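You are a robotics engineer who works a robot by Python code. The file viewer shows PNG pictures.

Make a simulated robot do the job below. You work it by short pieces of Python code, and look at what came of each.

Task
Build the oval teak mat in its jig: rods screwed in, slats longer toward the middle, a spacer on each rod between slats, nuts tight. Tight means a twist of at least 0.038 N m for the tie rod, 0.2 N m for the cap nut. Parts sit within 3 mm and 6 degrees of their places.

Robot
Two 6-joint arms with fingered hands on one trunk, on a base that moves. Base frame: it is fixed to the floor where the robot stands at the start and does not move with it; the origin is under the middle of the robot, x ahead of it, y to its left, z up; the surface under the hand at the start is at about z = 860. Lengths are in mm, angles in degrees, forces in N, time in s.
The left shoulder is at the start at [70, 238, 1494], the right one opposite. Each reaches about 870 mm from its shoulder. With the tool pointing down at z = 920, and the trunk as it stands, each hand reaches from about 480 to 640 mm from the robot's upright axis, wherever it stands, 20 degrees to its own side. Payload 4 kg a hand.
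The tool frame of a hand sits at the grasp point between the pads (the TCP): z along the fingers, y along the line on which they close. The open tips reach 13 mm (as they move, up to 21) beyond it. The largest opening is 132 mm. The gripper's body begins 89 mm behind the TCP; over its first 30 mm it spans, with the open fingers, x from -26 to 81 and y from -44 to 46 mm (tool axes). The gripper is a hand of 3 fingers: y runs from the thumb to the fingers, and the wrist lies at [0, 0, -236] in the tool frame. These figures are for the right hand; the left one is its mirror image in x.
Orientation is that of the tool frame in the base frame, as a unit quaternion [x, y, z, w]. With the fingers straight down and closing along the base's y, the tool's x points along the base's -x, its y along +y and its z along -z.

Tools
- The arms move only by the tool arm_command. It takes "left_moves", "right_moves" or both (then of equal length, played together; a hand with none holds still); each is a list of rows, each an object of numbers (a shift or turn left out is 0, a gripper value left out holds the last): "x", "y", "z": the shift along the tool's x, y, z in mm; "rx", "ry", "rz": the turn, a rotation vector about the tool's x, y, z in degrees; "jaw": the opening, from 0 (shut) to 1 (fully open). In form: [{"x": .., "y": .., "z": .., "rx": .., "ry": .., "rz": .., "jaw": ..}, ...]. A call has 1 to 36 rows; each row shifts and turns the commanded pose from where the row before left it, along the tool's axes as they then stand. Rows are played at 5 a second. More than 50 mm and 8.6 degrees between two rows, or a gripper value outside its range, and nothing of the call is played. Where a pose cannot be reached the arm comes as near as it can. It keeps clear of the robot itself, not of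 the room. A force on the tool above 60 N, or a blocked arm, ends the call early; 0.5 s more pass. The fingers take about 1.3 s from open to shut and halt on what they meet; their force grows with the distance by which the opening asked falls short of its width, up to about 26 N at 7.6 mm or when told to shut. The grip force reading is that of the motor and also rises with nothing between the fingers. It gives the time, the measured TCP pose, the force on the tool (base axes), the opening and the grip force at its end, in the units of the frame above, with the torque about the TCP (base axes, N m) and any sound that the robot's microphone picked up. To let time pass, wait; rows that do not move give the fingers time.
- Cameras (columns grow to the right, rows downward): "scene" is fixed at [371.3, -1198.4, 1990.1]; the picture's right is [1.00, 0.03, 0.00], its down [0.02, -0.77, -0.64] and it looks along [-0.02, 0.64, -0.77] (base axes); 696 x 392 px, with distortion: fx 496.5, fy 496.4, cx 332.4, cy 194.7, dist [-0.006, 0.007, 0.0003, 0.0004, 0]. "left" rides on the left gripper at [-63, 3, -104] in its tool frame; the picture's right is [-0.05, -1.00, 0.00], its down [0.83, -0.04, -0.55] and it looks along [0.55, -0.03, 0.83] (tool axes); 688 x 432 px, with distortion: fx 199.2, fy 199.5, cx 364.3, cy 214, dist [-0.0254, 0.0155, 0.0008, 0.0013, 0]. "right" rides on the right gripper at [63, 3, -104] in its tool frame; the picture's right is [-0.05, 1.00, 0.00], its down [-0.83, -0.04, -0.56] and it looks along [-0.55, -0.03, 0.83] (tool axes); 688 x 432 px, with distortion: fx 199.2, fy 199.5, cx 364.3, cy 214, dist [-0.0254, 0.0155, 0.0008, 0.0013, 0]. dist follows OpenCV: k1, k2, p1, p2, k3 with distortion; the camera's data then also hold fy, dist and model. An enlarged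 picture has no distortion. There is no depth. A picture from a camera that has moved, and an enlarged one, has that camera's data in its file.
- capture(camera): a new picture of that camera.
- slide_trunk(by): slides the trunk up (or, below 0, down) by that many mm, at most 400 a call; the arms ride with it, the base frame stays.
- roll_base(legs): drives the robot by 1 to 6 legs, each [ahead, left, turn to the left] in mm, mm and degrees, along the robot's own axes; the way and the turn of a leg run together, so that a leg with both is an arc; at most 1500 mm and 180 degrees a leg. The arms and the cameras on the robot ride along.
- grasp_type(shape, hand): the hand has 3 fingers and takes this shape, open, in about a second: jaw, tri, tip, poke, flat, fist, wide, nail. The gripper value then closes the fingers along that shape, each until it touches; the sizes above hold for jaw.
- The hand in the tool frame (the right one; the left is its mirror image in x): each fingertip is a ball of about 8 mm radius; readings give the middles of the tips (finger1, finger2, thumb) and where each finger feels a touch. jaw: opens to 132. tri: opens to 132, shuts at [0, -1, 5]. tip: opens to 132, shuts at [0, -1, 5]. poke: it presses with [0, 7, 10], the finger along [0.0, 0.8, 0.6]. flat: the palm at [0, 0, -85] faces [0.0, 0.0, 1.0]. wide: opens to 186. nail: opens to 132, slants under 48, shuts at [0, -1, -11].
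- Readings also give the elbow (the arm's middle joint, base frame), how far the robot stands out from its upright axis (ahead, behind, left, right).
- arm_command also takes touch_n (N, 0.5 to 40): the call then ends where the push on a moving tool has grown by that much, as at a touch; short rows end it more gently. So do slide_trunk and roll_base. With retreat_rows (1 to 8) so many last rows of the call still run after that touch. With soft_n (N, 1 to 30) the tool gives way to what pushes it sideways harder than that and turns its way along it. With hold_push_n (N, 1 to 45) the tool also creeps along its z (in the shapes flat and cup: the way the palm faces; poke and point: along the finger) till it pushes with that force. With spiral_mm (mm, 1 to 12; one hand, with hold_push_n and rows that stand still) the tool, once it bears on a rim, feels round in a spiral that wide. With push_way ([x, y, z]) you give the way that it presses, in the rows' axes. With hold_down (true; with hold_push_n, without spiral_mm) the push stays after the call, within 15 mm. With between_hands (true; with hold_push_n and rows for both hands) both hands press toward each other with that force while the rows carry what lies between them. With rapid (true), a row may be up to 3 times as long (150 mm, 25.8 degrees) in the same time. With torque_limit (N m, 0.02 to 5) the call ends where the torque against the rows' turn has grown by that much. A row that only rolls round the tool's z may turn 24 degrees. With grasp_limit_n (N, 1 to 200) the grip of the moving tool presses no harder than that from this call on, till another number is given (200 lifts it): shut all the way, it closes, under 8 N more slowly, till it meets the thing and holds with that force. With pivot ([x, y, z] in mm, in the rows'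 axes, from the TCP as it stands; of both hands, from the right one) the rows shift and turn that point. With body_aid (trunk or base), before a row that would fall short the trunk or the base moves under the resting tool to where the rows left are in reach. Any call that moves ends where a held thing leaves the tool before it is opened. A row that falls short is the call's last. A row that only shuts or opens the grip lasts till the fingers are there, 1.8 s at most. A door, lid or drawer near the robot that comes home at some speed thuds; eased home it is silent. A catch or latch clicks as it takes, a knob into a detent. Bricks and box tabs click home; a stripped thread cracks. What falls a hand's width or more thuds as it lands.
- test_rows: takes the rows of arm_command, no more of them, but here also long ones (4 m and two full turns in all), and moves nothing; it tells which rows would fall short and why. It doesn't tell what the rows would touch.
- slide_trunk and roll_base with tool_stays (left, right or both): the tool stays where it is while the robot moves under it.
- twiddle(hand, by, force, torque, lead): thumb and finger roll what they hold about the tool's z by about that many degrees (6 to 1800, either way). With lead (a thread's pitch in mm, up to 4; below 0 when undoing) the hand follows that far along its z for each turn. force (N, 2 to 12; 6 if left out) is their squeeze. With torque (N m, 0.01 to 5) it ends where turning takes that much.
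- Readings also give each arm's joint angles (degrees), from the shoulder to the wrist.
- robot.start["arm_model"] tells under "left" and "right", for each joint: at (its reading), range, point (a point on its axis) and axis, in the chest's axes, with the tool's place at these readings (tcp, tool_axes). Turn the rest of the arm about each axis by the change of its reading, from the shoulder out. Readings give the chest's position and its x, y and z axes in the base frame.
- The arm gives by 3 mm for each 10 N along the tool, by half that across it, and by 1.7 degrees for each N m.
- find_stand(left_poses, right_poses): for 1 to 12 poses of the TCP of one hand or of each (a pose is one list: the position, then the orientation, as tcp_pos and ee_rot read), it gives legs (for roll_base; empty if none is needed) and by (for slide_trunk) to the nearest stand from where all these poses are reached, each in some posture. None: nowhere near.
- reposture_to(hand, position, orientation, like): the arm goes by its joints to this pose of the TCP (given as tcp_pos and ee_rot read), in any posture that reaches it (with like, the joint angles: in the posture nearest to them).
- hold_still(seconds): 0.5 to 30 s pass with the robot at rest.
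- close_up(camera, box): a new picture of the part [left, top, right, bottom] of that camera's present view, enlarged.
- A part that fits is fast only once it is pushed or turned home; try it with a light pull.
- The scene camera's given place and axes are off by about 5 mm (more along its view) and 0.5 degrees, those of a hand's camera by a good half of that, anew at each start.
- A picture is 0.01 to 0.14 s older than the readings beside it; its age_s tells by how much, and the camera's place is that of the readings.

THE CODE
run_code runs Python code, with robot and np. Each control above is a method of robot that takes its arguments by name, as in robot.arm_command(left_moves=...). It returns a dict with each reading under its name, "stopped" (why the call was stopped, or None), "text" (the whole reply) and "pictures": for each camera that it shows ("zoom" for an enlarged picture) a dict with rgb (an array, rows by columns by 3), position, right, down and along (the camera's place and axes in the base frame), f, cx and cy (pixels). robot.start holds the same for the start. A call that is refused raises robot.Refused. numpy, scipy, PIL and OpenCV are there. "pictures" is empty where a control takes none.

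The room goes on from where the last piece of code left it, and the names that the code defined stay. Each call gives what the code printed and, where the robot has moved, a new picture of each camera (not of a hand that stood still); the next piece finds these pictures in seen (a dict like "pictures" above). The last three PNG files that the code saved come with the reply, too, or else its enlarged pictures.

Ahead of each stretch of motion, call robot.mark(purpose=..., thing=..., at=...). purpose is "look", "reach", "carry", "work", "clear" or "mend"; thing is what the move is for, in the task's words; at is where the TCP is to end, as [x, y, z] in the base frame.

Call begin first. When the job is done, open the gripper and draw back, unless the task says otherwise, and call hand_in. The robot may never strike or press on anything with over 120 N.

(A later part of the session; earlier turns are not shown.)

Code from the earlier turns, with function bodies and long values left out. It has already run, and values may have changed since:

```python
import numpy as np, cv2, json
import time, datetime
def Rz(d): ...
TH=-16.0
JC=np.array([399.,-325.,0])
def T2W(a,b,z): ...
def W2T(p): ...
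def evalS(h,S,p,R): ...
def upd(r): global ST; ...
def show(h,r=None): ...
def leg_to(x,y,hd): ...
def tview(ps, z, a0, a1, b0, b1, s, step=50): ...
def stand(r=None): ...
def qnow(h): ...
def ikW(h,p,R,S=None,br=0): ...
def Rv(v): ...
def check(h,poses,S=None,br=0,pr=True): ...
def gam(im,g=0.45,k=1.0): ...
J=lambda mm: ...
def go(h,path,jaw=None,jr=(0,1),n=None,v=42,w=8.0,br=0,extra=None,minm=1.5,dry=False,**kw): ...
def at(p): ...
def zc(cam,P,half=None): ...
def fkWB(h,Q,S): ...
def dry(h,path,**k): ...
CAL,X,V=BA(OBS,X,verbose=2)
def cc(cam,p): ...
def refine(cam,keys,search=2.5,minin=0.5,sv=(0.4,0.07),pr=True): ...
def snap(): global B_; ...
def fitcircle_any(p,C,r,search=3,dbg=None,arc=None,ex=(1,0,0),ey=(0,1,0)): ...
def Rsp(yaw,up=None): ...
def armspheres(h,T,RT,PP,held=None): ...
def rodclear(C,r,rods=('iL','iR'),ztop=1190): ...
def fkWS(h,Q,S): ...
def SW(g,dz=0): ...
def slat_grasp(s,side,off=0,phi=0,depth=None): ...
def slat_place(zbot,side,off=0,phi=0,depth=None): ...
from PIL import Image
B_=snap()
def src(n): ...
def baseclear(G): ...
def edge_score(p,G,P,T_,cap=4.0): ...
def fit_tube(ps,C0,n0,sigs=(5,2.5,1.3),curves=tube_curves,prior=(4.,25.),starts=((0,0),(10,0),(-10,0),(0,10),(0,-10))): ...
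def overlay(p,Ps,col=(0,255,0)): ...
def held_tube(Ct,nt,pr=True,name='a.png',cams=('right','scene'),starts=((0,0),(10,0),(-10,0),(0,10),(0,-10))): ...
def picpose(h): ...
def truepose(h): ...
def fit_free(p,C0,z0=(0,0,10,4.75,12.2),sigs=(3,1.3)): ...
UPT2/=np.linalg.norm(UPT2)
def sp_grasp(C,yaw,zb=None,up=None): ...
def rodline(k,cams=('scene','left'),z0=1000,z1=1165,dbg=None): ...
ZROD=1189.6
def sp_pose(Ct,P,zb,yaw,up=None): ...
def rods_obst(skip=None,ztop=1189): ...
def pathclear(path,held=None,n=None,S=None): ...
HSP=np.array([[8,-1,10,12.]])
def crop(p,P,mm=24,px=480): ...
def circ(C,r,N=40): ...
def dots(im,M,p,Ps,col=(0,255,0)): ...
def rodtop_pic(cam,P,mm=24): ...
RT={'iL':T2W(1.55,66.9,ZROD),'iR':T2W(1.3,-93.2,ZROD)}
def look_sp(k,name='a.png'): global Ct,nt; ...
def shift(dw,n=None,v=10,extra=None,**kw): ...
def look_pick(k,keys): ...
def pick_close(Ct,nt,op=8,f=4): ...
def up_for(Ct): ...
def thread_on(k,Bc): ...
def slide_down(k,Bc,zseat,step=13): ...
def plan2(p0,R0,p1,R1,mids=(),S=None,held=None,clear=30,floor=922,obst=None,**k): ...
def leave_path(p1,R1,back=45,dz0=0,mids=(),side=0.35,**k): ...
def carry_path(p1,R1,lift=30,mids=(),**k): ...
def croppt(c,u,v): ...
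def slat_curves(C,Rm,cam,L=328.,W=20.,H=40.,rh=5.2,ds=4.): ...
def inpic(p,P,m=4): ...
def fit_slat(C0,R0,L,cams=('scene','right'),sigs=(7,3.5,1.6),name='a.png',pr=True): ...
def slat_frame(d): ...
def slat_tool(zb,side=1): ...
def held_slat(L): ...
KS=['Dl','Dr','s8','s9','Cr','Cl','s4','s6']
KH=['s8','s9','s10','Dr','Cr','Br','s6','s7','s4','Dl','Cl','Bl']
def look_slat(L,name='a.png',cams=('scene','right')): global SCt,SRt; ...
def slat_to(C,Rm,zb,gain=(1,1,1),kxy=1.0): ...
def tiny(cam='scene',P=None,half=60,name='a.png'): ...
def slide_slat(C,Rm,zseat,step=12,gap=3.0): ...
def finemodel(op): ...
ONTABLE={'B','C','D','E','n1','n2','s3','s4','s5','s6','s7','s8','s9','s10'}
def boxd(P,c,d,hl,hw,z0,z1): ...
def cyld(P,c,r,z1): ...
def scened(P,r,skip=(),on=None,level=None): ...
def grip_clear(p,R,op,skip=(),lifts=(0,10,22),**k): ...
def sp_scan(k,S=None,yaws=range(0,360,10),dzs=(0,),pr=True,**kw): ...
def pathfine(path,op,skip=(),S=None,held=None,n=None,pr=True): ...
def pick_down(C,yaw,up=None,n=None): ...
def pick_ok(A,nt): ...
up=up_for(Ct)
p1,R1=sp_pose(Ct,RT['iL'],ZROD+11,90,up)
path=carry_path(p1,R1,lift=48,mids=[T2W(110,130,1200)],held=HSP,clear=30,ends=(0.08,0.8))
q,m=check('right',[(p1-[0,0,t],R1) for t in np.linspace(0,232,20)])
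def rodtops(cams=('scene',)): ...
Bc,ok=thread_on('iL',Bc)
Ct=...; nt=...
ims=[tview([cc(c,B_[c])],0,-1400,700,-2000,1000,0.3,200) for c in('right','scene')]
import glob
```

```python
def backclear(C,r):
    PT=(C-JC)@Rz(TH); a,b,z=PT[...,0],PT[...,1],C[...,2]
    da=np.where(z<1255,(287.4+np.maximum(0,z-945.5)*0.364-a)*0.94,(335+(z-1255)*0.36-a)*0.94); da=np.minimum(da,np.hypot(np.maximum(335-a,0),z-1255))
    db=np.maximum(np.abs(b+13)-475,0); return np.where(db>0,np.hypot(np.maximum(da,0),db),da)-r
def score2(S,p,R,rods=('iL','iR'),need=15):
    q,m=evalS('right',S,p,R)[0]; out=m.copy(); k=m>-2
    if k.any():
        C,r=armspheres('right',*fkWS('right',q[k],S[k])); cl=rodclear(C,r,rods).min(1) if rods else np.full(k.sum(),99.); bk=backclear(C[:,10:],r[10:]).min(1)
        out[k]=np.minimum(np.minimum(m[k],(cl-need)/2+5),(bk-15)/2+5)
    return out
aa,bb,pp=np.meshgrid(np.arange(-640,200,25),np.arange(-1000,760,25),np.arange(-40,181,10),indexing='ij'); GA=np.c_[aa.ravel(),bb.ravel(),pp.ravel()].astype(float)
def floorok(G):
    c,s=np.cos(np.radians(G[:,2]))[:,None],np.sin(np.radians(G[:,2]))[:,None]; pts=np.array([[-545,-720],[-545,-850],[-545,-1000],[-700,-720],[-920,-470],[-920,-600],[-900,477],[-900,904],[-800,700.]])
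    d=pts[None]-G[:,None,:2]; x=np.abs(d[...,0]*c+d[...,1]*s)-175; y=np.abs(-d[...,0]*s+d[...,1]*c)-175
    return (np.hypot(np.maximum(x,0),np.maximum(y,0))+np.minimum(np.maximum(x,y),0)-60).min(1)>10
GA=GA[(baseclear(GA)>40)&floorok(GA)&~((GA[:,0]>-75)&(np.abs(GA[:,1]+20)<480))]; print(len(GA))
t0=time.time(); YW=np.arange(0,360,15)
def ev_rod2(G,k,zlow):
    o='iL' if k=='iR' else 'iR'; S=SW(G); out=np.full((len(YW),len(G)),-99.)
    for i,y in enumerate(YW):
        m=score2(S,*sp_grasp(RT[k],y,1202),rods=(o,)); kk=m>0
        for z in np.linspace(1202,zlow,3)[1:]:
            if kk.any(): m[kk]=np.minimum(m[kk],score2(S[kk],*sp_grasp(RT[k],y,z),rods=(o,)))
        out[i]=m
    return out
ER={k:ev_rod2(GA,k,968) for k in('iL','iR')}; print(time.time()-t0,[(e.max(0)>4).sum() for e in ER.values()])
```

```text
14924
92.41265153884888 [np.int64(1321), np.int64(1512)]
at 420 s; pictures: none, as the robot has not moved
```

```python
rl,rr=ER['iL'].max(0),ER['iR'].max(0); kk=(rl>2)|(rr>2); GB=GA[kk]; rl,rr=rl[kk],rr[kk]; print(len(GB),((rl>4)&(rr>4)).sum())
MIRM=Rz(TH)@np.diag([1,-1,1.])@Rz(-TH); MO=T2W(0,-13.15,0)
def mirp(p): return MO+MIRM@(p-MO)
def mirR(R): return MIRM@R@np.diag([-1,1,1.])
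def finemodelL(op): M=finemodel(op).copy(); M[:,0]*=-1; return M
def gclear(p,R,op,skip,mir,lifts=(0,10,22),**k):
    M=finemodel(op); P=np.array([p+[0,0,l]+M[:,:3]@R.T for l in lifts])
    if mir: P=MO+(P-MO)@MIRM.T
    d=scened(P,M[:,3],skip,**k); k_=min(d,key=d.get); return d[k_],k_
t0=time.time(); ES={}; SB=SW(GB)
for mir in(0,1):
    for k in('s4','s5','s6','s7','s8','s9','s10'):
        C=mirp(X[k]) if mir else X[k]; out=np.full((len(YW),len(GB)),-99.); okk=[]
        for i,y in enumerate(YW):
            p,R=sp_grasp(C,y); d,w=gclear(p,R,22,(k,'s5') if k=='s4' else (k,),mir)
            if d>3: out[i]=score2(SB,p,R); okk.append(int(y))
        ES[mir,k]=out; print(mir,k,okk,(out.max(0)>4).sum())
print(time.time()-t0)
```

```text
2585 609
0 s4 [165, 180] 416
0 s5 [135, 150, 165, 180, 195] 707
0 s6 [60, 75, 90, 105, 120, 135, 150, 180, 195, 210, 225, 240] 896
0 s7 [135, 150] 993
0 s8 [90, 105, 120, 135, 150, 165, 180, 195, 210, 225, 240, 255, 270, 285, 300, 315, 330, 345] 1764
0 s9 [0, 15, 30, 45, 60, 75, 90, 105, 120, 135, 150, 165, 180, 195, 210, 225, 240, 255, 270, 285, 300, 315, 330, 345] 1593
0 s10 [150, 165, 180, 195, 315, 330, 345] 1201
1 s4 [165, 180] 33
1 s5 [135, 150, 195] 61
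1 s6 [45, 60, 75, 90, 105, 165, 180, 195, 210, 225, 240] 119
1 s7 [0] 1
1 s8 [0, 15, 30, 45, 60, 75, 90, 105, 120, 135, 150, 165, 180, 195, 285, 300, 315, 330, 345] 1065
1 s9 [0, 15, 30, 45, 60, 75, 90, 105, 120, 135, 150, 165, 180, 195, 210, 225, 240, 255, 270, 285, 300, 315, 330, 345] 791
1 s10 [150, 165, 180, 195, 315, 330, 345] 344
47.49812436103821
at 420 s; pictures: none, as the robot has not moved
```

```python
def dep(phi): return 7+abs(phi)*0.32
ON={'B':{'B','C','D'},'C':{'C','D'},'D':{'D'},'E':{'E'}}; LV={'B':2,'C':3,'E':4,'D':5}
t0=time.time(); EPK={}; EPL={}
PHIS=(-12,-6,0,6,12)
for s in 'BCED':
    for side in(1,-1):
        for phi in PHIS:
            p,R=slat_grasp(s,side,16,phi,dep(phi)); d,w=grip_clear(p,R,23.5,(s,),on=ON[s],level=LV[s]-1)
            print(s,side,phi,'%.1f %s'%(d,w),end=' | ')
            if d<1.5: continue
            EPK[s,side,phi]=np.array([score2(SW(GB,dz),p,R) for dz in(0,-120,-240)])
            EPL[s,side,phi]=np.min([score2(SB,*slat_place(z,side,16,phi,dep(phi)),need=0) for z in np.linspace(1200,876.7+52*LV[s],3)],0)
        print()
print(time.time()-t0)
```

```text
B 1 -12 11.3 C | B 1 -6 9.1 C | B 1 0 7.2 C | B 1 6 2.7 C | B 1 12 -1.9 C | 
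B -1 -12 10.5 C | B -1 -6 8.4 C | B -1 0 6.4 C | B -1 6 2.0 C | B -1 12 -2.7 C | 
C 1 -12 1.4 D | C 1 -6 -0.3 D | C 1 0 -1.8 D | C 1 6 -6.5 D | C 1 12 -7.7 D | 
C -1 -12 1.9 D | C -1 -6 0.2 D | C -1 0 -1.5 D | C -1 6 -6.0 D | C -1 12 -7.1 D | 
E 1 -12 64.2 stack | E 1 -6 65.4 stack | E 1 0 68.3 stack | E 1 6 72.7 stack | E 1 12 78.3 stack | 
E -1 -12 57.3 stack | E -1 -6 59.0 stack | E -1 0 62.4 stack | E -1 6 67.2 stack | E -1 12 73.2 stack | 
D 1 -12 12.2 jig | D 1 -6 11.4 jig | D 1 0 9.7 stack | D 1 6 5.3 stack | D 1 12 -6.2 stack | 
D -1 -12 10.5 jig | D -1 -6 9.9 jig | D -1 0 7.7 stack | D -1 6 3.4 stack | D -1 12 -7.6 stack | 
53.81274080276489
at 420 s; pictures: none, as the robot has not moved
```

```python
def slat_best(s,ndz=3):
    keys=[k for k in EPK if k[0]==s]; M=np.array([np.minimum(EPK[k][:ndz].max(0),EPL[k]) for k in keys]); return M.max(0),[keys[i] for i in M.argmax(0)]
SBs={s:slat_best(s) for s in 'BCED'}; SB0={s:slat_best(s,1) for s in 'BCED'}
SP={k:ES[0,k].max(0) for k in('s4','s5','s6','s7','s8','s9','s10')}
def row(i): return '%s clr %.0f rods %.0f/%d %.0f/%d '%(GB[i].astype(int),baseclear(GB[i])[0],rl[i],YW[ER['iL'][:,kk][:,i].argmax()],rr[i],YW[ER['iR'][:,kk][:,i].argmax()])+' '.join('%s:%.0f'%(k,v[i]) if v[i]>0 else '-' for k,v in SP.items())+' | '+' '.join(('%s:%.0f(%.0f)%s'%(s,SBs[s][0][i],max(SB0[s][0][i],-9),SBs[s][1][i][1:]) if SBs[s][0][i]>0 else '-') for s in 'BCED')
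f=lambda v:np.clip(v/5,0,1)
tot=np.minimum(f(rl),f(rr))*sum(f(v) for v in SP.values())+sum(1.0*f(SBs[s][0])+0.5*f(SB0[s][0]) for s in 'BCD')
for i in np.argsort(-tot)[:25]: print('%.1f'%tot[i],row(i))
for s in 'BCED':
    print(s)
    t=np.minimum(SBs[s][0],8)+0.4*np.clip(SB0[s][0],0,5)+0.5*tot
    for i in np.argsort(-t)[:5]: print('   ',row(i))
```

```text
7.0 [-540 -250   60] clr 166 rods 5/210 6/165 s4:6 s5:14 s6:20 s7:15 s8:29 s9:23 s10:13 | - - - -
7.0 [-440 -425   70] clr 81 rods 6/195 17/255 s4:15 s5:22 s6:26 s7:21 s8:30 s9:25 s10:18 | - - - -
7.0 [-440 -450   70] clr 81 rods 8/195 11/255 s4:13 s5:20 s6:26 s7:23 s8:29 s9:27 s10:19 | - - - -
7.0 [-440 -475   80] clr 102 rods 6/195 13/210 s4:15 s5:22 s6:23 s7:18 s8:29 s9:28 s10:14 | - - - -
7.0 [-465 -450   80] clr 127 rods 5/195 6/195 s4:13 s5:20 s6:21 s7:16 s8:30 s9:29 s10:14 | - - - -
7.0 [-440 -475   70] clr 81 rods 9/195 7/255 s4:9 s5:18 s6:26 s7:24 s8:30 s9:29 s10:21 | - - - -
7.0 [-465 -475   80] clr 127 rods 7/195 11/300 s4:10 s5:18 s6:21 s7:17 s8:29 s9:30 s10:15 | - - - -
7.0 [-465 -450   70] clr 106 rods 9/195 14/255 s4:7 s5:16 s6:24 s7:22 s8:29 s9:30 s10:19 | - - - -
7.0 [-490 -350   60] clr 116 rods 5/210 15/240 s4:8 s5:17 s6:24 s7:21 s8:29 s9:30 s10:18 | - - - -
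7.0 [-490 -400   70] clr 131 rods 5/195 13/285 s4:9 s5:17 s6:22 s7:18 s8:29 s9:30 s10:15 | - - - -
7.0 [-540 -225   60] clr 166 rods 6/210 5/150 s4:8 s5:15 s6:20 s7:14 s8:27 s9:21 s10:13 | - - - -
7.0 [-490 -450   80] clr 152 rods 7/195 11/180 s4:7 s5:16 s6:20 s7:15 s8:30 s9:27 s10:13 | - - - -
7.0 [-515 -400   80] clr 177 rods 8/195 5/150 s4:8 s5:16 s6:18 s7:13 s8:27 s9:23 s10:11 | - - - -
7.0 [-465 -425   70] clr 106 rods 6/195 16/270 s4:11 s5:19 s6:24 s7:20 s8:30 s9:28 s10:17 | - - - -
7.0 [-515 -375   70] clr 156 rods 5/195 8/180 s4:5 s5:14 s6:20 s7:16 s8:30 s9:27 s10:14 | - - - -
6.7 [-490 -425   70] clr 131 rods 8/195 15/225 s4:3 s5:15 s6:23 s7:20 s8:30 s9:30 s10:17 | - - - -
6.5 [-515 -425   80] clr 177 rods 8/195 6/165 s4:3 s5:14 s6:18 s7:14 s8:28 s9:24 s10:12 | - - - -
6.5 [-490 -375   60] clr 116 rods 7/210 9/240 s4:2 s5:14 s6:24 s7:23 s8:30 s9:29 s10:20 | - - - -
6.5 [-440 -450   90] clr 130 rods 4/300 2/150 s4:15 s5:17 s6:17 s7:10 s8:30 s9:25 s10:3 | B:7(2)(1, -6) C:2(2)(-1, -12) - D:7(7)(1, -6)
6.3 [-515 -325   60] clr 141 rods 5/210 15/270 s4:4 s5:14 s6:23 s7:19 s8:30 s9:29 s10:16 | - - - -
6.2 [-415 -475   80] clr 78 rods 4/195 14/300 s4:15 s5:23 s6:23 s7:20 s8:29 s9:24 s10:11 | - - - -
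6.2 [-415 -425   90] clr 105 rods 10/300 1/15 s4:15 s5:17 s6:16 s7:6 s8:28 s9:25 - | B:8(6)(-1, -12) C:8(8)(-1, -12) - D:8(8)(-1, -12)
6.2 [-515 -450   90] clr 205 rods 10/180 2/120 s4:3 s5:13 s6:16 s7:11 s8:23 s9:19 s10:6 | B:5(-9)(1, 6) C:5(5)(-1, -12) - D:5(5)(-1, -12)
6.1 [-515 -275   70] clr 156 rods 6/195 3/135 s4:15 s5:19 s6:19 s7:12 s8:26 s9:21 s10:11 | B:3(-3)(1, -12) - - D:3(3)(1, -12)
6.0 [-515 -475   80] clr 177 rods 11/195 10/180 - s5:7 s6:19 s7:16 s8:30 s9:26 s10:14 | - - - -
B
    [-415 -425   90] clr 105 rods 10/300 1/15 s4:15 s5:17 s6:16 s7:6 s8:28 s9:25 - | B:8(6)(-1, -12) C:8(8)(-1, -12) - D:8(8)(-1, -12)
    [-365 -400   90] clr 55 rods 12/300 -6/15 s4:15 s5:17 s6:16 s7:4 s8:20 s9:23 - | B:9(9)(-1, -12) C:9(9)(-1, -12) E:2(-9)(1, 0) D:9(9)(-1, -12)
    [-440 -325   80] clr 102 rods 4/300 -1/15 s4:15 s5:17 s6:17 s7:4 s8:27 s9:21 - | B:9(7)(-1, -12) C:9(9)(-1, -12) E:1(-9)(1, 0) D:9(9)(-1, -12)
    [-415 -350   80] clr 77 rods 4/300 -4/0 s4:15 s5:19 s6:18 s7:8 s8:23 s9:25 s10:1 | B:8(8)(1, -12) - - D:8(8)(1, -12)
    [-415 -450   90] clr 105 rods 7/300 2/165 s4:15 s5:18 s6:17 s7:10 s8:27 s9:26 s10:2 | B:7(4)(1, -12) - - D:7(7)(1, -12)
C
    [-415 -425   90] clr 105 rods 10/300 1/15 s4:15 s5:17 s6:16 s7:6 s8:28 s9:25 - | B:8(6)(-1, -12) C:8(8)(-1, -12) - D:8(8)(-1, -12)
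    [-365 -400   90] clr 55 rods 12/300 -6/15 s4:15 s5:17 s6:16 s7:4 s8:20 s9:23 - | B:9(9)(-1, -12) C:9(9)(-1, -12) E:2(-9)(1, 0) D:9(9)(-1, -12)
    [-440 -325   80] clr 102 rods 4/300 -1/15 s4:15 s5:17 s6:17 s7:4 s8:27 s9:21 - | B:9(7)(-1, -12) C:9(9)(-1, -12) E:1(-9)(1, 0) D:9(9)(-1, -12)
    [-215 -775  130] clr 52 rods 4/195 -0/150 s4:13 s5:14 s6:14 s7:14 s8:26 s9:27 s10:26 | B:5(-9)(-1, 0) C:9(9)(-1, -12) - D:9(9)(-1, -12)
    [-440 -425   90] clr 130 rods 7/300 -2/15 s4:15 s5:16 s6:16 s7:6 s8:29 s9:23 - | B:7(6)(-1, -12) C:7(7)(-1, -12) - D:7(7)(-1, -12)
E
    [-640  175   30] clr 266 rods 13/165 4/90 - - - - s8:19 s9:13 - | B:4(-9)(1, 6) - E:8(8)(1, 6) D:8(-9)(1, 6)
    [-640   50   40] clr 259 rods 14/180 3/90 - - - - s8:19 s9:18 s10:9 | - - E:8(4)(1, 6) D:8(8)(1, 6)
    [-640  200   30] clr 266 rods 12/150 6/75 - - - - s8:18 s9:9 - | B:2(-9)(1, 6) - E:7(7)(-1, 6) D:5(-9)(1, 0)
    [-190  750  -40] clr 43 rods 16/120 -99/0 - - - - - - - | - - E:10(10)(1, 12) -
    [-490  650  -10] clr 208 rods 19/120 -99/0 - - - - - - - | - - E:12(12)(1, 12) -
D
    [-415 -425   90] clr 105 rods 10/300 1/15 s4:15 s5:17 s6:16 s7:6 s8:28 s9:25 - | B:8(6)(-1, -12) C:8(8)(-1, -12) - D:8(8)(-1, -12)
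    [-440 -450   90] clr 130 rods 4/300 2/150 s4:15 s5:17 s6:17 s7:10 s8:30 s9:25 s10:3 | B:7(2)(1, -6) C:2(2)(-1, -12) - D:7(7)(1, -6)
    [-365 -400   90] clr 55 rods 12/300 -6/15 s4:15 s5:17 s6:16 s7:4 s8:20 s9:23 - | B:9(9)(-1, -12) C:9(9)(-1, -12) E:2(-9)(1, 0) D:9(9)(-1, -12)
    [-440 -325   80] clr 102 rods 4/300 -1/15 s4:15 s5:17 s6:17 s7:4 s8:27 s9:21 - | B:9(7)(-1, -12) C:9(9)(-1, -12) E:1(-9)(1, 0) D:9(9)(-1, -12)
    [-215 -775  130] clr 52 rods 4/195 -0/150 s4:13 s5:14 s6:14 s7:14 s8:26 s9:27 s10:26 | B:5(-9)(-1, 0) C:9(9)(-1, -12) - D:9(9)(-1, -12)
at 420 s; pictures: none, as the robot has not moved
```

```python
aa,bb,pp=np.meshgrid(np.arange(-520,-360,10),np.arange(-540,-300,10),np.arange(74,101,2.5),indexing='ij'); GF=np.c_[aa.ravel(),bb.ravel(),pp.ravel()].astype(float)
GF=GF[(baseclear(GF)>45)&floorok(GF)]; SF=SW(GF); print(len(GF)); t0=time.time()
def place_m(G,side,phi,level,off=16,top=1199):
    S=SW(G); m=score2(S,*slat_place(top,side,off,phi,dep(phi)),need=0); k=m>0
    for z in np.linspace(top,876.7+52*level,3)[1:]:
        if k.any(): m[k]=np.minimum(m[k],score2(S[k],*slat_place(z,side,off,phi,dep(phi)),need=0))
    return m
PLF={(sd,ph):place_m(GF,sd,ph,2) for sd in(1,-1) for ph in(-12,-6,0,5)}
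pm=np.max(list(PLF.values()),0); k=pm>3; GF=GF[k]; SF=SF[k]; PLF={a:b[k] for a,b in PLF.items()}; print(len(GF),time.time()-t0)
YW=np.arange(0,360,10)
ERF={}
for k in('iL','iR'):
    o='iL' if k=='iR' else 'iR'; out=np.full((len(YW),len(GF)),-99.)
    for i,y in enumerate(YW):
        m=score2(SF,*sp_grasp(RT[k],y,1199),rods=(o,),need=8); k2=m>0
        for z in np.linspace(1199,1020,3)[1:]:
            if k2.any(): m[k2]=np.minimum(m[k2],score2(SF[k2],*sp_grasp(RT[k],y,z),rods=(o,),need=8))
        out[i]=m
    ERF[k]=out
pm=np.max(list(PLF.values()),0); t=np.min([pm,ERF['iL'].max(0),ERF['iR'].max(0)],0); print(time.time()-t0)
for i in np.argsort(-t)[:25]: print(GF[i],'%.1f'%t[i],{a:round(b[i],1) for a,b in PLF.items() if b[i]>1},[(k,round(e[:,i].max(),1),int(YW[e[:,i].argmax()])) for k,e in ERF.items()])
```

```text
2829
801 4.56026291847229
20.788629293441772
[-440.  -430.    86.5] 5.3 {(1, -12): np.float64(6.7)} [('iL', np.float64(15.6), 280), ('iR', np.float64(5.3), 160)]
[-510. -470.   89.] 4.8 {(1, -12): np.float64(5.1), (1, -6): np.float64(3.4)} [('iL', np.float64(16.8), 200), ('iR', np.float64(4.8), 140)]
[-450. -410.   84.] 4.6 {(1, -12): np.float64(4.8)} [('iL', np.float64(16.1), 280), ('iR', np.float64(4.6), 160)]
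[-480. -470.   89.] 4.5 {(1, -12): np.float64(4.5), (1, -6): np.float64(1.6)} [('iL', np.float64(15.6), 280), ('iR', np.float64(5.5), 150)]
[-440. -460.   89.] 4.5 {(1, -12): np.float64(5.6)} [('iL', np.float64(15.7), 280), ('iR', np.float64(4.5), 160)]
[-510.  -390.    81.5] 4.5 {(1, -12): np.float64(5.4), (1, -6): np.float64(3.1)} [('iL', np.float64(14.7), 280), ('iR', np.float64(4.5), 140)]
[-400.  -470.    91.5] 4.4 {(1, -12): np.float64(7.8)} [('iL', np.float64(15.2), 280), ('iR', np.float64(4.4), 170)]
[-500. -410.   84.] 4.4 {(1, -12): np.float64(7.8), (1, -6): np.float64(5.1), (1, 0): np.float64(1.0)} [('iL', np.float64(14.6), 280), ('iR', np.float64(4.4), 140)]
[-500. -450.   89.] 4.4 {(1, -12): np.float64(5.1), (1, -6): np.float64(5.7), (1, 0): np.float64(7.0), (1, 5): np.float64(3.3), (-1, -12): np.float64(1.8)} [('iL', np.float64(15.1), 200), ('iR', np.float64(4.4), 0)]
[-510. -400.   84.] 4.4 {(1, -12): np.float64(5.1), (1, -6): np.float64(5.7), (1, 0): np.float64(7.0), (1, 5): np.float64(3.0)} [('iL', np.float64(15.7), 200), ('iR', np.float64(4.4), 0)]
[-480.  -390.    81.5] 4.3 {(1, -12): np.float64(4.3)} [('iL', np.float64(15.2), 280), ('iR', np.float64(4.7), 150)]
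[-500. -310.   74.] 4.3 {(1, -12): np.float64(5.8), (1, -6): np.float64(2.7)} [('iL', np.float64(12.1), 280), ('iR', np.float64(4.3), 140)]
[-510.  -340.    76.5] 4.3 {(1, -12): np.float64(4.3), (1, -6): np.float64(1.7)} [('iL', np.float64(12.6), 280), ('iR', np.float64(4.5), 140)]
[-470.  -380.    81.5] 4.3 {(1, -12): np.float64(8.2), (1, -6): np.float64(3.4)} [('iL', np.float64(15.3), 280), ('iR', np.float64(4.3), 150)]
[-460.  -460.    91.5] 4.2 {(1, -6): np.float64(2.7), (1, 0): np.float64(5.6), (1, 5): np.float64(3.4), (-1, -12): np.float64(5.3), (-1, -6): np.float64(1.7)} [('iL', np.float64(13.7), 200), ('iR', np.float64(4.2), 10)]
[-490.  -430.    86.5] 4.2 {(1, -12): np.float64(6.9), (1, -6): np.float64(7.2), (1, 0): np.float64(2.6)} [('iL', np.float64(14.1), 200), ('iR', np.float64(4.2), 140)]
[-470.  -410.    86.5] 4.2 {(1, -6): np.float64(2.2), (1, 0): np.float64(5.4), (1, 5): np.float64(3.0), (-1, -12): np.float64(4.5)} [('iL', np.float64(13.4), 200), ('iR', np.float64(4.2), 10)]
[-480.  -440.    86.5] 4.1 {(1, -12): np.float64(5.7), (1, -6): np.float64(2.2)} [('iL', np.float64(15.4), 280), ('iR', np.float64(4.1), 150)]
[-510. -350.   79.] 4.1 {(1, -12): np.float64(5.3), (1, -6): np.float64(6.0), (1, 0): np.float64(5.8), (1, 5): np.float64(1.4)} [('iL', np.float64(14.2), 200), ('iR', np.float64(4.1), 0)]
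[-510. -450.   89.] 4.1 {(1, -12): np.float64(4.9), (1, -6): np.float64(5.3), (1, 0): np.float64(6.4), (1, 5): np.float64(4.9), (-1, -12): np.float64(1.9)} [('iL', np.float64(14.3), 200), ('iR', np.float64(4.1), 0)]
[-470.  -460.    91.5] 3.9 {(1, -6): np.float64(1.6), (1, 0): np.float64(4.4), (1, 5): np.float64(5.8), (-1, -12): np.float64(5.7), (-1, -6): np.float64(2.6)} [('iL', np.float64(14.2), 200), ('iR', np.float64(3.9), 10)]
[-470. -460.   89.] 3.9 {(1, -12): np.float64(7.7), (1, -6): np.float64(4.0)} [('iL', np.float64(14.6), 280), ('iR', np.float64(3.9), 150)]
[-460.  -410.    86.5] 3.9 {(1, -6): np.float64(3.5), (1, 0): np.float64(6.7), (-1, -12): np.float64(3.8)} [('iL', np.float64(13.4), 290), ('iR', np.float64(3.9), 10)]
[-460. -400.   84.] 3.9 {(1, -12): np.float64(7.3), (1, -6): np.float64(5.2)} [('iL', np.float64(14.4), 280), ('iR', np.float64(3.9), 150)]
[-480. -450.   89.] 3.9 {(1, -12): np.float64(5.6), (1, -6): np.float64(6.8), (1, 0): np.float64(4.3), (-1, -12): np.float64(1.3)} [('iL', np.float64(14.7), 200), ('iR', np.float64(3.9), 140)]
at 420 s; pictures: none, as the robot has not moved
```

```python
SCAM=np.array(B_['scene']['position'])
def occl(S,p,R,P):
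    q,m=evalS('right',S,p,R)[0]; C,r=armspheres('right',*fkWS('right',q,S)); C,r=C[:,18:],r[18:]
    d=P-SCAM; L=np.linalg.norm(d); d=d/L; t=np.clip((C-SCAM)@d,0,L); return (np.linalg.norm(C-SCAM-t[...,None]*d,axis=-1)-r).min(1)
idx=np.argsort(-t)[:40]; G_=GF[idx]; S_=SW(G_)
pk={s:np.array([score2(SW(G_,dz),*slat_grasp(s,1,16,-12,dep(-12))) for dz in(0,-100)]) for s in 'BCD'}
YS={'s4':(165,175,185),'s5':(135,150,165,180,195),'s6':(120,135,150,180,195,210),'s7':(135,145,155),'s8':(150,180,200),'s9':(150,180,200),'s10':(150,165,180,195)}
sp={k:np.max([score2(S_,*sp_grasp(X[k],y)) for y in ys],0) for k,ys in YS.items()}
for j,i in enumerate(idx):
    if PLF[1,-12][i]<4: continue
    yR=int(YW[ERF['iR'][:,i].argmax()]); S1_=S_[j:j+1]
    oc=[occl(S1_,*sp_grasp(RT['iR'],yR,1199),RT['iR'])[0],occl(S1_,*sp_grasp(RT['iL'],200,1199),RT['iL'])[0],occl(S1_,*sp_grasp(RT['iL'],280,1199),RT['iL'])[0],occl(S1_,*slat_place(1199,1,16,-12,11),RT['iR']+[0,0,40])[0]]
    print(G_[j],'%.1f'%t[i],'pl %.1f'%PLF[1,-12][i],'iL200 %.1f'%ERF['iL'][20,i],yR,{s:np.maximum(v[:,j],-9).round().tolist() for s,v in pk.items()},[int(v[j]) for v in sp.values()],np.round(oc))
i=idx[0]
for k,y in(('iR',160),('iL',200),('iL',280)): print(k,y,[ikW('right',*sp_grasp(RT[k],y,z),S_[0])[0].round().tolist() for z in(1199,1020)])
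print([ikW('right',*slat_place(z,1,16,-12,11),S_[0])[0].round().tolist() for z in(1199,980)])
```

```text
[-440.  -430.    86.5] 5.3 pl 6.7 iL200 6.3 160 {'B': [-9.0, 15.0], 'C': [14.0, -9.0], 'D': [17.0, 2.0]} [15, 18, 15, 12, 26, 13, 0] [-42.  28. -10.   2.]
[-510. -470.   89.] 4.8 pl 5.1 iL200 16.8 140 {'B': [-9.0, -9.0], 'C': [13.0, 5.0], 'D': [17.0, 7.0]} [-3, 12, 15, 11, 23, 15, 0] [ -2.  43. -24. -29.]
[-450. -410.   84.] 4.6 pl 4.8 iL200 5.8 160 {'B': [-9.0, 15.0], 'C': [15.0, -9.0], 'D': [17.0, 4.0]} [15, 18, 16, 12, 25, 12, -1] [-39.  32. -14.  -1.]
[-480. -470.   89.] 4.5 pl 4.5 iL200 13.1 150 {'B': [-9.0, -9.0], 'C': [15.0, 2.0], 'D': [17.0, 6.0]} [10, 17, 15, 12, 26, 16, 1] [-17.  37. -34. -21.]
[-440. -460.   89.] 4.5 pl 5.6 iL200 8.0 160 {'B': [-9.0, 11.0], 'C': [14.0, -9.0], 'D': [17.0, 4.0]} [15, 18, 15, 13, 29, 16, 1] [-40.  29. -14.  -2.]
[-510.  -390.    81.5] 4.5 pl 5.4 iL200 13.1 140 {'B': [-9.0, -9.0], 'C': [15.0, 4.0], 'D': [17.0, 6.0]} [10, 17, 16, 11, 24, 11, -2] [ -9.  41. -33. -26.]
[-400.  -470.    91.5] 4.4 pl 7.8 iL200 4.6 170 {'B': [-9.0, 16.0], 'C': [13.0, -9.0], 'D': [17.0, -1.0]} [15, 18, 15, 11, 24, 16, 1] [-22.  21.   4.  16.]
[-500. -410.   84.] 4.4 pl 7.8 iL200 13.6 140 {'B': [-9.0, -9.0], 'C': [15.0, 2.0], 'D': [17.0, 5.0]} [11, 17, 15, 11, 24, 12, -2] [-17.  36. -34. -25.]
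[-500. -450.   89.] 4.4 pl 5.1 iL200 15.1 0 {'B': [-9.0, -9.0], 'C': [14.0, -8.0], 'D': [16.0, 3.0]} [8, 15, 15, 11, 23, 12, -1] [-50.  31. -31. -38.]
[-510. -400.   84.] 4.4 pl 5.1 iL200 15.7 0 {'B': [-9.0, -9.0], 'C': [15.0, 1.0], 'D': [16.0, 4.0]} [10, 16, 15, 11, 23, 10, -3] [-47.  32. -33. -38.]
[-480.  -390.    81.5] 4.3 pl 4.3 iL200 8.5 150 {'B': [-9.0, 10.0], 'C': [15.0, -0.0], 'D': [17.0, 5.0]} [15, 18, 16, 12, 25, 11, -2] [-21.  37. -26. -14.]
[-500. -310.   74.] 4.3 pl 5.8 iL200 8.6 140 {'B': [-9.0, 13.0], 'C': [15.0, 2.0], 'D': [17.0, 5.0]} [15, 19, 16, 11, 20, 7, -5] [-14.  41. -30. -21.]
[-510.  -340.    76.5] 4.3 pl 4.3 iL200 10.6 140 {'B': [-9.0, 7.0], 'C': [16.0, 4.0], 'D': [17.0, 6.0]} [14, 17, 16, 11, 22, 9, -4] [ -7.  43. -33. -26.]
[-470.  -380.    81.5] 4.3 pl 8.2 iL200 7.7 150 {'B': [-9.0, 14.0], 'C': [14.0, -9.0], 'D': [17.0, 3.0]} [15, 18, 15, 12, 23, 10, -3] [-28.  32. -19. -12.]
[-490.  -430.    86.5] 4.2 pl 6.9 iL200 14.1 140 {'B': [-9.0, -9.0], 'C': [14.0, -7.0], 'D': [16.0, 4.0]} [12, 16, 15, 11, 25, 12, -1] [-25.  31. -30. -28.]
[-480.  -440.    86.5] 4.1 pl 5.7 iL200 11.7 150 {'B': [-9.0, -3.0], 'C': [15.0, 0.0], 'D': [17.0, 5.0]} [13, 17, 15, 12, 26, 14, 0] [-23.  35. -30. -19.]
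[-510. -350.   79.] 4.1 pl 5.3 iL200 14.2 0 {'B': [-9.0, 7.0], 'C': [15.0, 0.0], 'D': [16.0, 4.0]} [13, 17, 15, 11, 21, 8, -4] [-48.  34. -33. -36.]
[-510. -450.   89.] 4.1 pl 4.9 iL200 14.3 0 {'B': [-9.0, -9.0], 'C': [14.0, -9.0], 'D': [16.0, 4.0]} [4, 14, 15, 11, 22, 12, -1] [-42.  33. -29. -36.]
[-470. -460.   89.] 3.9 pl 7.7 iL200 12.3 150 {'B': [-9.0, -3.0], 'C': [14.0, -4.0], 'D': [16.0, 4.0]} [14, 17, 15, 12, 26, 15, 0] [-28.  31. -26. -19.]
[-460. -400.   84.] 3.9 pl 7.3 iL200 8.1 150 {'B': [-9.0, 15.0], 'C': [14.0, -9.0], 'D': [16.0, 1.0]} [15, 18, 15, 11, 24, 11, -2] [-29.  27. -14.  -9.]
[-480. -450.   89.] 3.9 pl 5.6 iL200 14.7 140 {'B': [-9.0, -9.0], 'C': [14.0, -9.0], 'D': [16.0, 2.0]} [13, 17, 15, 11, 25, 13, 0] [-33.  27. -26. -29.]
[-430. -450.   89.] 3.8 pl 8.7 iL200 6.9 160 {'B': [-9.0, 15.0], 'C': [14.0, -9.0], 'D': [16.0, 1.0]} [15, 18, 15, 11, 27, 14, 0] [-39.  24.  -6.   6.]
[-520. -420.   84.] 3.7 pl 4.2 iL200 15.4 140 {'B': [-9.0, -9.0], 'C': [14.0, 5.0], 'D': [17.0, 7.0]} [4, 13, 16, 11, 23, 13, -1] [ -3.  45. -25. -30.]
[-500. -400.   84.] 3.6 pl 5.3 iL200 15.0 0 {'B': [-9.0, 1.0], 'C': [14.0, -6.0], 'D': [16.0, 3.0]} [12, 16, 15, 11, 24, 10, -3] [-44.  30. -30. -35.]
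[-520. -400.   84.] 3.6 pl 4.9 iL200 14.8 0 {'B': [-9.0, -9.0], 'C': [15.0, 2.0], 'D': [16.0, 4.0]} [7, 15, 15, 11, 22, 10, -3] [-39.  34. -30. -35.]
[-500. -360.   79.] 3.6 pl 6.8 iL200 10.8 140 {'B': [-9.0, 8.0], 'C': [15.0, 1.0], 'D': [17.0, 5.0]} [15, 18, 15, 11, 22, 9, -3] [-12.  38. -32. -23.]
iR 160 [[-6.0, 69.0, 138.0, 49.0, -110.0, 38.0], [-17.0, 32.0, 121.0, 7.0, -96.0, 11.0]]
iL 200 [[18.0, 36.0, 114.0, 27.0, -109.0, -32.0], [5.0, 25.0, 98.0, 14.0, -82.0, -38.0]]
iL 280 [[21.0, 51.0, 96.0, 70.0, -97.0, -111.0], [12.0, 38.0, 80.0, 57.0, -81.0, -128.0]]
[[14.0, 63.0, 107.0, 80.0, -108.0, 107.0], [3.0, 40.0, 89.0, 52.0, -93.0, 87.0]]
at 420 s; pictures: none, as the robot has not moved
```

```python
for g in ([-440,-430,86.5],[-440,-460,89],[-430,-470,88],[-440,-425,70]):
    S_=SW(g)[0]; print(g,'floor',floorok(np.array([g],float)),round(baseclear(np.array(g,float))[0]))
    for y in list(range(140,211,10))+list(range(310,360,10)):
        p,R=sp_grasp(X['s10'],y); q,m=ikW('right',p,R,S_); d,w=grip_clear(p,R,22,('s10',))
        if m>-3: print('   s10',y,round(m,1),q.round(),'clear %.1f %s'%(d,w),round(score2(S_[None],p+[0,0,40],R)[0],1))
print(src('j2min'))
```

```text
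[-440, -430, 86.5] floor [ True] 120
   s10 140 1.6 [-64.  26. 112. -13. -55.  51.] clear 1.1 rack0 -4.7
   s10 150 -0.5 [-66.  27. 111. -17. -50.  45.] clear 3.4 rack0 -7.0
   s10 160 -2.4 [-68.  27. 111. -21. -44.  40.] clear 6.3 rack0 -9.3
   s10 310 -2.8 [-69.  57.  92. 110. -29. 161.] clear 1.5 rack0 -19.9
   s10 320 -1.0 [-67.  57.  92. 102. -33. 159.] clear 6.0 rack0 -18.7
   s10 330 1.1 [-65.  58.  92.  95. -37. 157.] clear 11.2 rack0 -16.8
   s10 340 3.1 [-63.  57.  93.  88. -42. 155.] clear 11.5 rack0 -34.3
   s10 350 5.2 [-61.  57.  94.  81. -47. 152.] clear 6.7 rack0 -11.0
[-440, -460, 89] floor [ True] 127
   s10 140 3.7 [-62.  27. 112. -11. -58.  51.] clear 1.1 rack0 -2.5
   s10 150 1.5 [-65.  27. 112. -15. -52.  45.] clear 3.4 rack0 -4.9
   s10 160 -0.6 [-67.  27. 111. -18. -46.  40.] clear 6.3 rack0 -7.3
   s10 170 -2.5 [-69.  29. 110. -21. -40.  35.] clear 9.7 rack0 -9.6
   s10 310 -2.0 [-68.  57.  92. 110. -28. 164.] clear 1.5 rack0 -19.4
   s10 320 -0.1 [-66.  58.  92. 103. -33. 162.] clear 6.0 rack0 -18.1
   s10 330 2.1 [-64.  58.  92.  96. -37. 159.] clear 11.2 rack0 -16.0
   s10 340 4.3 [-62.  57.  93.  89. -42. 157.] clear 11.5 rack0 -13.1
   s10 350 6.5 [-60.  57.  94.  82. -47. 153.] clear 6.7 rack0 -9.7
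[-430, -470, 88] floor [ True] 114
   s10 140 6.1 [-60.  24. 113. -12. -60.  47.] clear 1.1 rack0 0.5
   s10 150 3.8 [-62.  24. 113. -15. -54.  41.] clear 3.4 rack0 -2.0
   s10 160 1.6 [-64.  25. 112. -18. -48.  35.] clear 6.3 rack0 -4.6
   s10 170 -0.4 [-66.  27. 111. -20. -42.  30.] clear 9.7 rack0 -7.0
   s10 180 -2.2 [-68.  29. 110. -22. -36.  25.] clear 11.0 rack0 -9.2
   s10 310 0.1 [-66.  57.  94. 102. -29. 171.] clear 1.5 rack0 -38.7
   s10 320 2.3 [-64.  57.  94.  97. -34. 168.] clear 6.0 rack0 -35.5
   s10 330 4.7 [-61.  57.  94.  91. -40. 164.] clear 11.2 rack0 -11.9
   s10 340 7.1 [-59.  56.  95.  84. -45. 161.] clear 11.5 rack0 -8.4
   s10 350 9.6 [-56.  55.  95.  78. -51. 156.] clear 6.7 rack0 -4.6
[-440, -425, 70] floor [ True] 81
   s10 140 15.5 [-51.  21. 113. -12. -61.  25.] clear 1.1 rack0 11.2
   s10 150 13.0 [-53.  23. 113. -12. -55.  18.] clear 3.4 rack0 8.3
   s10 160 10.7 [-55.  25. 113. -12. -49.  12.] clear 6.3 rack0 5.5
   s10 170 8.6 [-57.  28. 112. -11. -43.   5.] clear 9.7 rack0 2.9
   s10 180 6.9 [-59.  31. 111.  -9. -37.  -2.] clear 11.0 rack0 0.5
   s10 190 5.4 [-61.  34. 110.  -6. -31. -10.] clear 5.9 rack0 -1.6
   s10 200 4.3 [-62.  38. 109.  -2. -26. -19.] clear 1.2 rack0 -3.4
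   s10 210 3.5 [-62.  41. 107.   5. -21. -32.] clear -2.7 rack0 -5.0
   s10 320 2.6 [-43.  51.  93.  76. -59. 169.] clear 6.0 rack0 -3.3
   s10 330 9.2 [-40.  49.  93.  71. -65. 163.] clear 11.2 rack0 2.9
   s10 340 16.1 [-37.  47.  94.  66. -71. 156.] clear 11.5 rack0 9.5
   s10 350 18.8 [-35.  44.  94.  60. -76. 149.] clear 6.7 rack0 13.7
code40: def j2min(j1): return np.interp(j1,[-66,0,20,35,50,57,65,170],[-9.5,-9.5,-9.5,-14.3,-18.3,-18.8,-22,-23])
at 420 s; pictures: none, as the robot has not moved
```

```python
aa,bb,pp=np.meshgrid(np.arange(-500,-400,10),np.arange(-520,-390,10),np.arange(62,86,2.),indexing='ij'); G2=np.c_[aa.ravel(),bb.ravel(),pp.ravel()].astype(float)
G2=G2[(baseclear(G2)>55)&floorok(G2)]; S2_=SW(G2); print(len(G2))
m10=np.array([np.min([score2(S2_,sp_grasp(X['s10'],y)[0]+[0,0,l],sp_grasp(X['s10'],y)[1]) for l in(0,35)],0) for y in(158,168)])
ys=(160,170,180,190,200,210,220); mr=np.array([np.min([score2(S2_,*sp_grasp(RT['iR'],y,z),rods=('iL',)) for z in(1201,1100,969)],0) for y in ys])
t2=np.minimum(m10.max(0),mr.max(0))
for i in np.argsort(-t2)[:12]:
    y=ys[mr[:,i].argmax()]; print(G2[i],t2[i].round(1),m10[:,i].round(1),mr[:,i].round(),y,occl(S2_[i:i+1],*sp_grasp(RT['iR'],y,1199),RT['iR']).round())
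```

```text
1033
[-500. -470.   72.] 13.2 [13.2 10.2] [-8. -6. -3.  1.  5. 10. 14.] 220 [24.]
[-490. -470.   72.] 12.7 [13.1 10.2] [-8. -6. -4. -1.  4.  8. 13.] 220 [23.]
[-480. -480.   74.] 12.4 [12.4  9.5] [-9. -7. -4. -1.  4.  9. 14.] 220 [18.]
[-490. -480.   74.] 12.4 [12.4  9.4] [-9. -6. -3.  1.  5. 11. 16.] 220 [19.]
[-500. -450.   70.] 12.0 [12.   9.1] [-8. -6. -4. -0.  4.  9. 14.] 220 [25.]
[-470. -480.   74.] 11.9 [12.4  9.6] [-10.  -8.  -5.  -2.   2.   7.  12.] 220 [17.]
[-490. -450.   70.] 11.9 [11.9  9. ] [-9. -7. -5. -1.  3.  7. 12.] 220 [24.]
[-500. -460.   70.] 11.7 [14.  11.1] [-8. -6. -3. -0.  4.  8. 12.] 220 [28.]
[-500. -460.   72.] 11.2 [11.2  8.2] [-9. -6. -3.  1.  6. 12. 17.] 220 [21.]
[-490. -460.   72.] 11.2 [11.2  8.3] [-9. -7. -4. -0.  4. 10. 15.] 220 [20.]
[-480. -460.   72.] 11.1 [11.1  8.3] [-10.  -8.  -5.  -2.   3.   8.  13.] 220 [19.]
[-470. -460.   72.] 11.1 [11.1  8.3] [-10.  -8.  -6.  -3.   1.   6.  11.] 220 [18.]
at 420 s; pictures: none, as the robot has not moved
```

```python
G2a=np.array([-480.,-470,74]); S2a=SW(G2a)[0]; S0=stand()
def arcS(S0,S1,t):
    th=S1[2]-S0[2]; d=Rz(-S0[2])@np.r_[S1[:2]-S0[:2],0]
    if abs(th)>1e-6: d=Rz(-th/2)@d*np.radians(th/2)/np.sin(np.radians(th/2))
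    a=th*t; d=d*t
    if abs(a)>1e-6: d=Rz(a/2)@d*np.sin(np.radians(a)/2)/(np.radians(a)/2)
    return np.r_[S0[:2]+(Rz(S0[2])@d)[:2],S0[2]+a,S0[3]]
def drive_clear(Ss,h,q,held=None,pr=False,nst=30):
    out=[]
    for A_,B2 in zip(Ss[:-1],Ss[1:]):
        for t in np.linspace(0,1,nst):
            S=arcS(A_,B2,t); C,r=armspheres(h,*fkWB(h,q[None],S),held); g=np.r_[W2T(np.r_[S[:2],0])[:2],S[2]-TH]
            d=scened(C[0],r); d.pop('back'); d.pop('shelf'); out.append([rodclear(C,r).min(),backclear(C,r).min(),min(d.values()),baseclear(g)[0],floorok(g[None])[0]])
    out=np.array(out)
    if pr: print(out[::3].round().T)
    return out.min(0)
print(leg_to(*S2a[:3]),'left',drive_clear([S0,S2a],'left',qnow('left')))
print([np.r_[W2T(np.r_[arcS(S0,S2a,t)[:2],0])[:2],arcS(S0,S2a,t)[2]-TH].round().tolist() for t in np.linspace(0,1,7)])
def rf(p,yaw,S): return np.r_[S[:2],0]+Rz(S[2])@np.array(p,float),Rsp(yaw+S[2],UPT2)
pg,Rg=sp_grasp(X['s10'],160); print(Rz(-S2a[2])@(pg-np.r_[S2a[:2],0]),160-S2a[2])
for p in([430,-380,1050],[380,-380,1050],[330,-380,1030],[280,-380,1030],[230,-400,1030],[330,-330,1050]):
    P,R=rf(p,108,S0); q,m=ikW('right',P,R); print(p,W2T(P).round(),round(m,1),q.round(),drive_clear([S0,S2a],'right',q).round())
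```

```text
[-742.9, -1024.0, 92.1] left [535.58159579 275.10946388 255.06929331  61.08510449   1.        ]
[[-322.0, 652.0, -18.0], [-474.0, 507.0, -3.0], [-583.0, 327.0, 13.0], [-639.0, 125.0, 28.0], [-641.0, -86.0, 43.0], [-586.0, -289.0, 59.0], [-480.0, -470.0, 74.0]]
[ 176.71003447 -445.14206358  889.28635918] 102.0
[430, -380, 1050] [ -31.  157. 1050.] 18.7 [ -7.  20. 118.   1. -96. -14.] [  2. 289.  68.  61.   1.]
[380, -380, 1050] [ -79.  173. 1050.] 17.9 [-17.  26. 126.   4. -95.  -8.] [ 48. 302.  72.  61.   1.]
[330, -380, 1030] [-126.  188. 1030.] 13.8 [-29.  30. 130.   4. -89.  -2.] [ 95. 308.  82.  61.   1.]
[280, -380, 1030] [-174.  204. 1030.] 8.0 [-40.  37. 136.   4. -84.   8.] [142. 321. 112.  61.   1.]
[230, -400, 1030] [-228.  201. 1030.] 4.9 [-58.  62. 139.   5. -73.  34.] [186. 316. 133.  61.   1.]
[330, -330, 1050] [-111.  236. 1050.] 9.2 [-26.   9. 135. -11. -95. -17.] [114. 360. 109.  61.   1.]
at 420 s; pictures: none, as the robot has not moved
```

```python
def basedist(g,pts):
    d=np.array(pts,float)-g[:2]; c,s=np.cos(np.radians(g[2])),np.sin(np.radians(g[2])); x=np.abs(d[:,0]*c+d[:,1]*s)-175; y=np.abs(-d[:,0]*s+d[:,1]*c)-175
    return np.hypot(np.maximum(x,0),np.maximum(y,0))+np.minimum(np.maximum(x,y),0)-60
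FO=[[-918,-480],[-931,477],[-929,904],[-545,-720]]
for t in np.linspace(0,1,11):
    S=arcS(S0,S2a,t); g=np.r_[W2T(np.r_[S[:2],0])[:2],S[2]-TH]; print(g.round(),basedist(g,FO).round(),baseclear(g).round())
PT_,RT_=rf([330,-380,1030],108,S0)
path=leave_path(PT_,RT_,back=35,clear=25); ps=pathclear(path); pathfine(path,22); dry('right',path)
```

```text
[-322.  652.  -18.] [1027.  333.  420. 1139.] [61.]
[-418.  570.   -9.] [ 893.  257.  329. 1059.] [122.]
[-500.  474.    0.] [755. 196. 300. 958.] [189.]
[-565.  365.   10.] [617. 108. 367. 839.] [229.]
[-612.  248.   19.] [483.  94. 488. 707.] [255.]
[-639.  125.   28.] [362. 213. 589. 571.] [268.]
[-647.   -1.   37.] [273. 318. 672. 432.] [267.]
[-634. -127.   46.] [216. 400. 775. 295.] [252.]
[-601. -249.   56.] [134. 500. 893. 168.] [223.]
[-550. -365.   65.] [  79.  618. 1017.   85.] [182.]
[-480. -470.   74.] [ 183.  742. 1143.   23.] [129.]
   plan len 160 rot 19 floor 86.9 back 269 obst 34.0 zmax 1030 m 13.8 cost 3.9
right 7 rows; min margin 13.8 at 6 [-29.  30. 130.   4. -89.  -2.] max joint step 10.1 end [-29.  30. 130.   4. -89.  -2.]
rod clear [ -9.  13.  47.  77. 101. 123. 133.]
tcp [[-5, 72, 998], [-33, 126, 1023], [-93, 169, 1026], [-126, 188, 1030]]
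stack:6 stack:10 stack:16 stack:21 stack:27 stack:33 stack:35 stack:36 stack:36 stack:37 stack:38 stack:39 stack:41 stack:43 stack:46 stack:49 stack:53 stack:57 stack:61 stack:65 stack:68 stack:73 stack:78 stack:83 stack:88 stack:94 stack:100 stack:107 stack:111 stack:112
every row is in reach
at 420 s; pictures: scene
```

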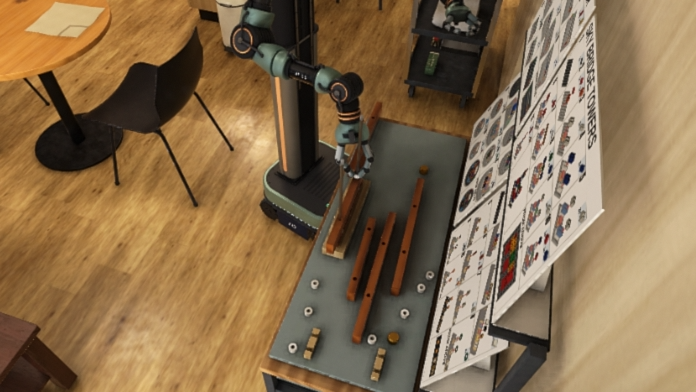

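```python
qT=ikW('right',PT_,RT_)[0]
def route(vias,q=None,held=None,S0_=None):
    Ss=[stand() if S0_ is None else S0_]+[SW(v)[0] for v in vias]; ds=[]
    for A_,B2 in zip(Ss[:-1],Ss[1:]):
        for t in np.linspace(0,1,20):
            S=arcS(A_,B2,t); ds.append(basedist(np.r_[W2T(np.r_[S[:2],0])[:2],S[2]-TH],FO))
    print(vias,'floor',np.min(ds,0).round(),'right',drive_clear(Ss,'right',qnow('right') if q is None else q,held).round(),'left',drive_clear(Ss,'left',qnow('left')).round()); return Ss
for v in([-590,130,32],[-600,120,40],[-590,100,50],[-580,150,55],[-600,100,20]):
    route([v,G2a.tolist()],qT)
for P_ in([280,-380,1030],[280,-340,1030]):
    P2,R2_=rf(P_,108,S0); q,m=ikW('right',P2,R2_); print(P_,m)
    for v in([-560,130,32],[-570,100,45]): route([v,G2a.tolist()],q)
```

```text
[[-590, 130, 32], [-480.0, -470.0, 74.0]] floor [ 92. 102. 309.  23.] right [ 61. 310.  75.  61.   1.] left [530. 275. 264.  61.   1.]
[[-600, 120, 40], [-480.0, -470.0, 74.0]] floor [ 97.  85. 295.  23.] right [ 53. 310.  70.  61.   1.] left [542. 275. 293.  61.   1.]
[[-590, 100, 50], [-480.0, -470.0, 74.0]] floor [108.  78. 287.  23.] right [ 40. 310.  64.  61.   1.] left [545. 275. 314.  61.   1.]
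[[-580, 150, 55], [-480.0, -470.0, 74.0]] floor [119.  75. 279.  23.] right [ 33. 310.  61.  61.   1.] left [545. 275. 328.  61.   1.]
[[-600, 100, 20], [-480.0, -470.0, 74.0]] floor [ 79. 120. 327.  23.] right [109. 310.  86.  61.   1.] left [445. 275. 197.  61.   1.]
[280, -380, 1030] 8.033877566775544
[[-560, 130, 32], [-480.0, -470.0, 74.0]] floor [ 98. 123. 318.  23.] right [ 82. 323.  99.  61.   1.] left [517. 275. 256.  61.   1.]
[[-570, 100, 45], [-480.0, -470.0, 74.0]] floor [109.  98. 300.  23.] right [ 66. 323.  84.  61.   1.] left [540. 275. 299.  61.   1.]
[280, -340, 1030] 6.649938238959038
[[-560, 130, 32], [-480.0, -470.0, 74.0]] floor [ 98. 123. 318.  23.] right [109. 359. 117.  61.   1.] left [517. 275. 256.  61.   1.]
[[-570, 100, 45], [-480.0, -470.0, 74.0]] floor [109.  98. 300.  23.] right [ 98. 359. 109.  61.   1.] left [540. 275. 299.  61.   1.]
at 420 s; pictures: none, as the robot has not moved
```

```python
robot.mark(purpose='clear',thing='spacer',at=at(PT_))
r=upd(robot.arm_command(right_moves=[{'jaw':J(22)}])); show('right')
path=leave_path(PT_,RT_,back=35,clear=25); r=go('right',path); assert r['stopped'] is None
ONTABLE.discard('s3')
robot.mark(purpose='reach',thing='spacer',at=at(pg))
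r=upd(robot.roll_base(legs=[leg_to(*S2a[:3])])); print(r['stopped'],r['text'][:300]); S=stand(); print(S,S2a,W2T(np.r_[S[:2],0]),S[2]-TH); show('right')
```

```text
right t 421.3 stop: None p [ 416.7 -263.9  986.3] T [  0.2  63.6 986.3] z [ 0.159 -0.388 -0.908] x [ 0.002  0.919 -0.393] 
   F [-0.1, 0.0, 0.3] M [0.05, 0.0, -0.01] open 21.1 grip 0.1 tips [[12.5, 18.0, 5.1], [-11.8, 17.8, 5.1], [0.0, -19.7, 4.1]] q [-2.5, 31.4, 0.0, 95.5, 16.3, -72.4, -30.9]
    {'left_mean force': [0.03, 0.21, -0.15], 'right_mean force': [-0.17, 0.5, 0.15], "right joints allow a turn about the tool's z of": [200.0, -140.0]}
   plan len 160 rot 19 floor 87.2 back 269 obst 34.1 zmax 1030 m 13.8 cost 3.9
right 7 rows; min margin 13.8 at 6 [-29.  30. 130.   4. -89.  -2.] max joint step 10.1 end [-29.  30. 130.   4. -89.  -2.]
right t 423.2 stop: None p [ 330.6 -108.7 1029.4] T [-125.4  189.1 1029.4] z [ 0.043 -0.403 -0.914] x [ 0.254  0.89  -0.38 ] 
   F [0.1, 0.4, 0.0] M [-0.03, -0.01, 0.01] open 21.4 grip 0.0 tips [[12.5, 18.0, 5.1], [-11.8, 17.8, 5.1], [0.0, -19.7, 4.1]] q [-28.7, 30.2, 0.0, 130.6, 4.2, -88.4, -1.8]
    {"right joints allow a turn about the tool's z of": [170.0, -170.0]}
   err [ 1.1  0.6 -0.6] [ 0.02 -0.04  0.19]
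None clock: 429.8
left_tcp_pos: [-131.1, -145.5, 1074.6]
left_ee_rot: [-0.045, 0.726, 0.043, 0.685]
left_force: [0.3, 0.7, -0.6]
left_moment: [0.03, 0.01, -0.01]
left_opening: 19.6
left_grasp_force: 0.0
left_shape: nail
left_fingertips: [[-12.3, 18.1, -10.6], [12.4, 17.9, -11.1], [0.1, -18.6, -12.1]]
lef
[-186.8 -656.4   58.5   -4.9] [-191.95517128 -644.4870663    58.            0.        ] [-471.76088176 -480.03048907    0.        ] 74.5
right t 429.8 stop: None p [ 310.5 -570.9 1029.7] T [ -17.3 -260.8 1029.7] z [ 0.401  0.063 -0.914] x [-0.901  0.208 -0.381] 
   F [0.3, 0.1, 0.3] M [0.02, -0.03, -0.02] open 21.4 grip 0.1 tips [[12.5, 18.0, 5.1], [-11.8, 17.8, 5.1], [0.0, -19.7, 4.1]] q [-28.7, 30.4, 0.0, 130.6, 4.3, -88.5, -1.7]
    {'cut short': 'leg 1'}
at 430 s; pictures: scene, right, left
```

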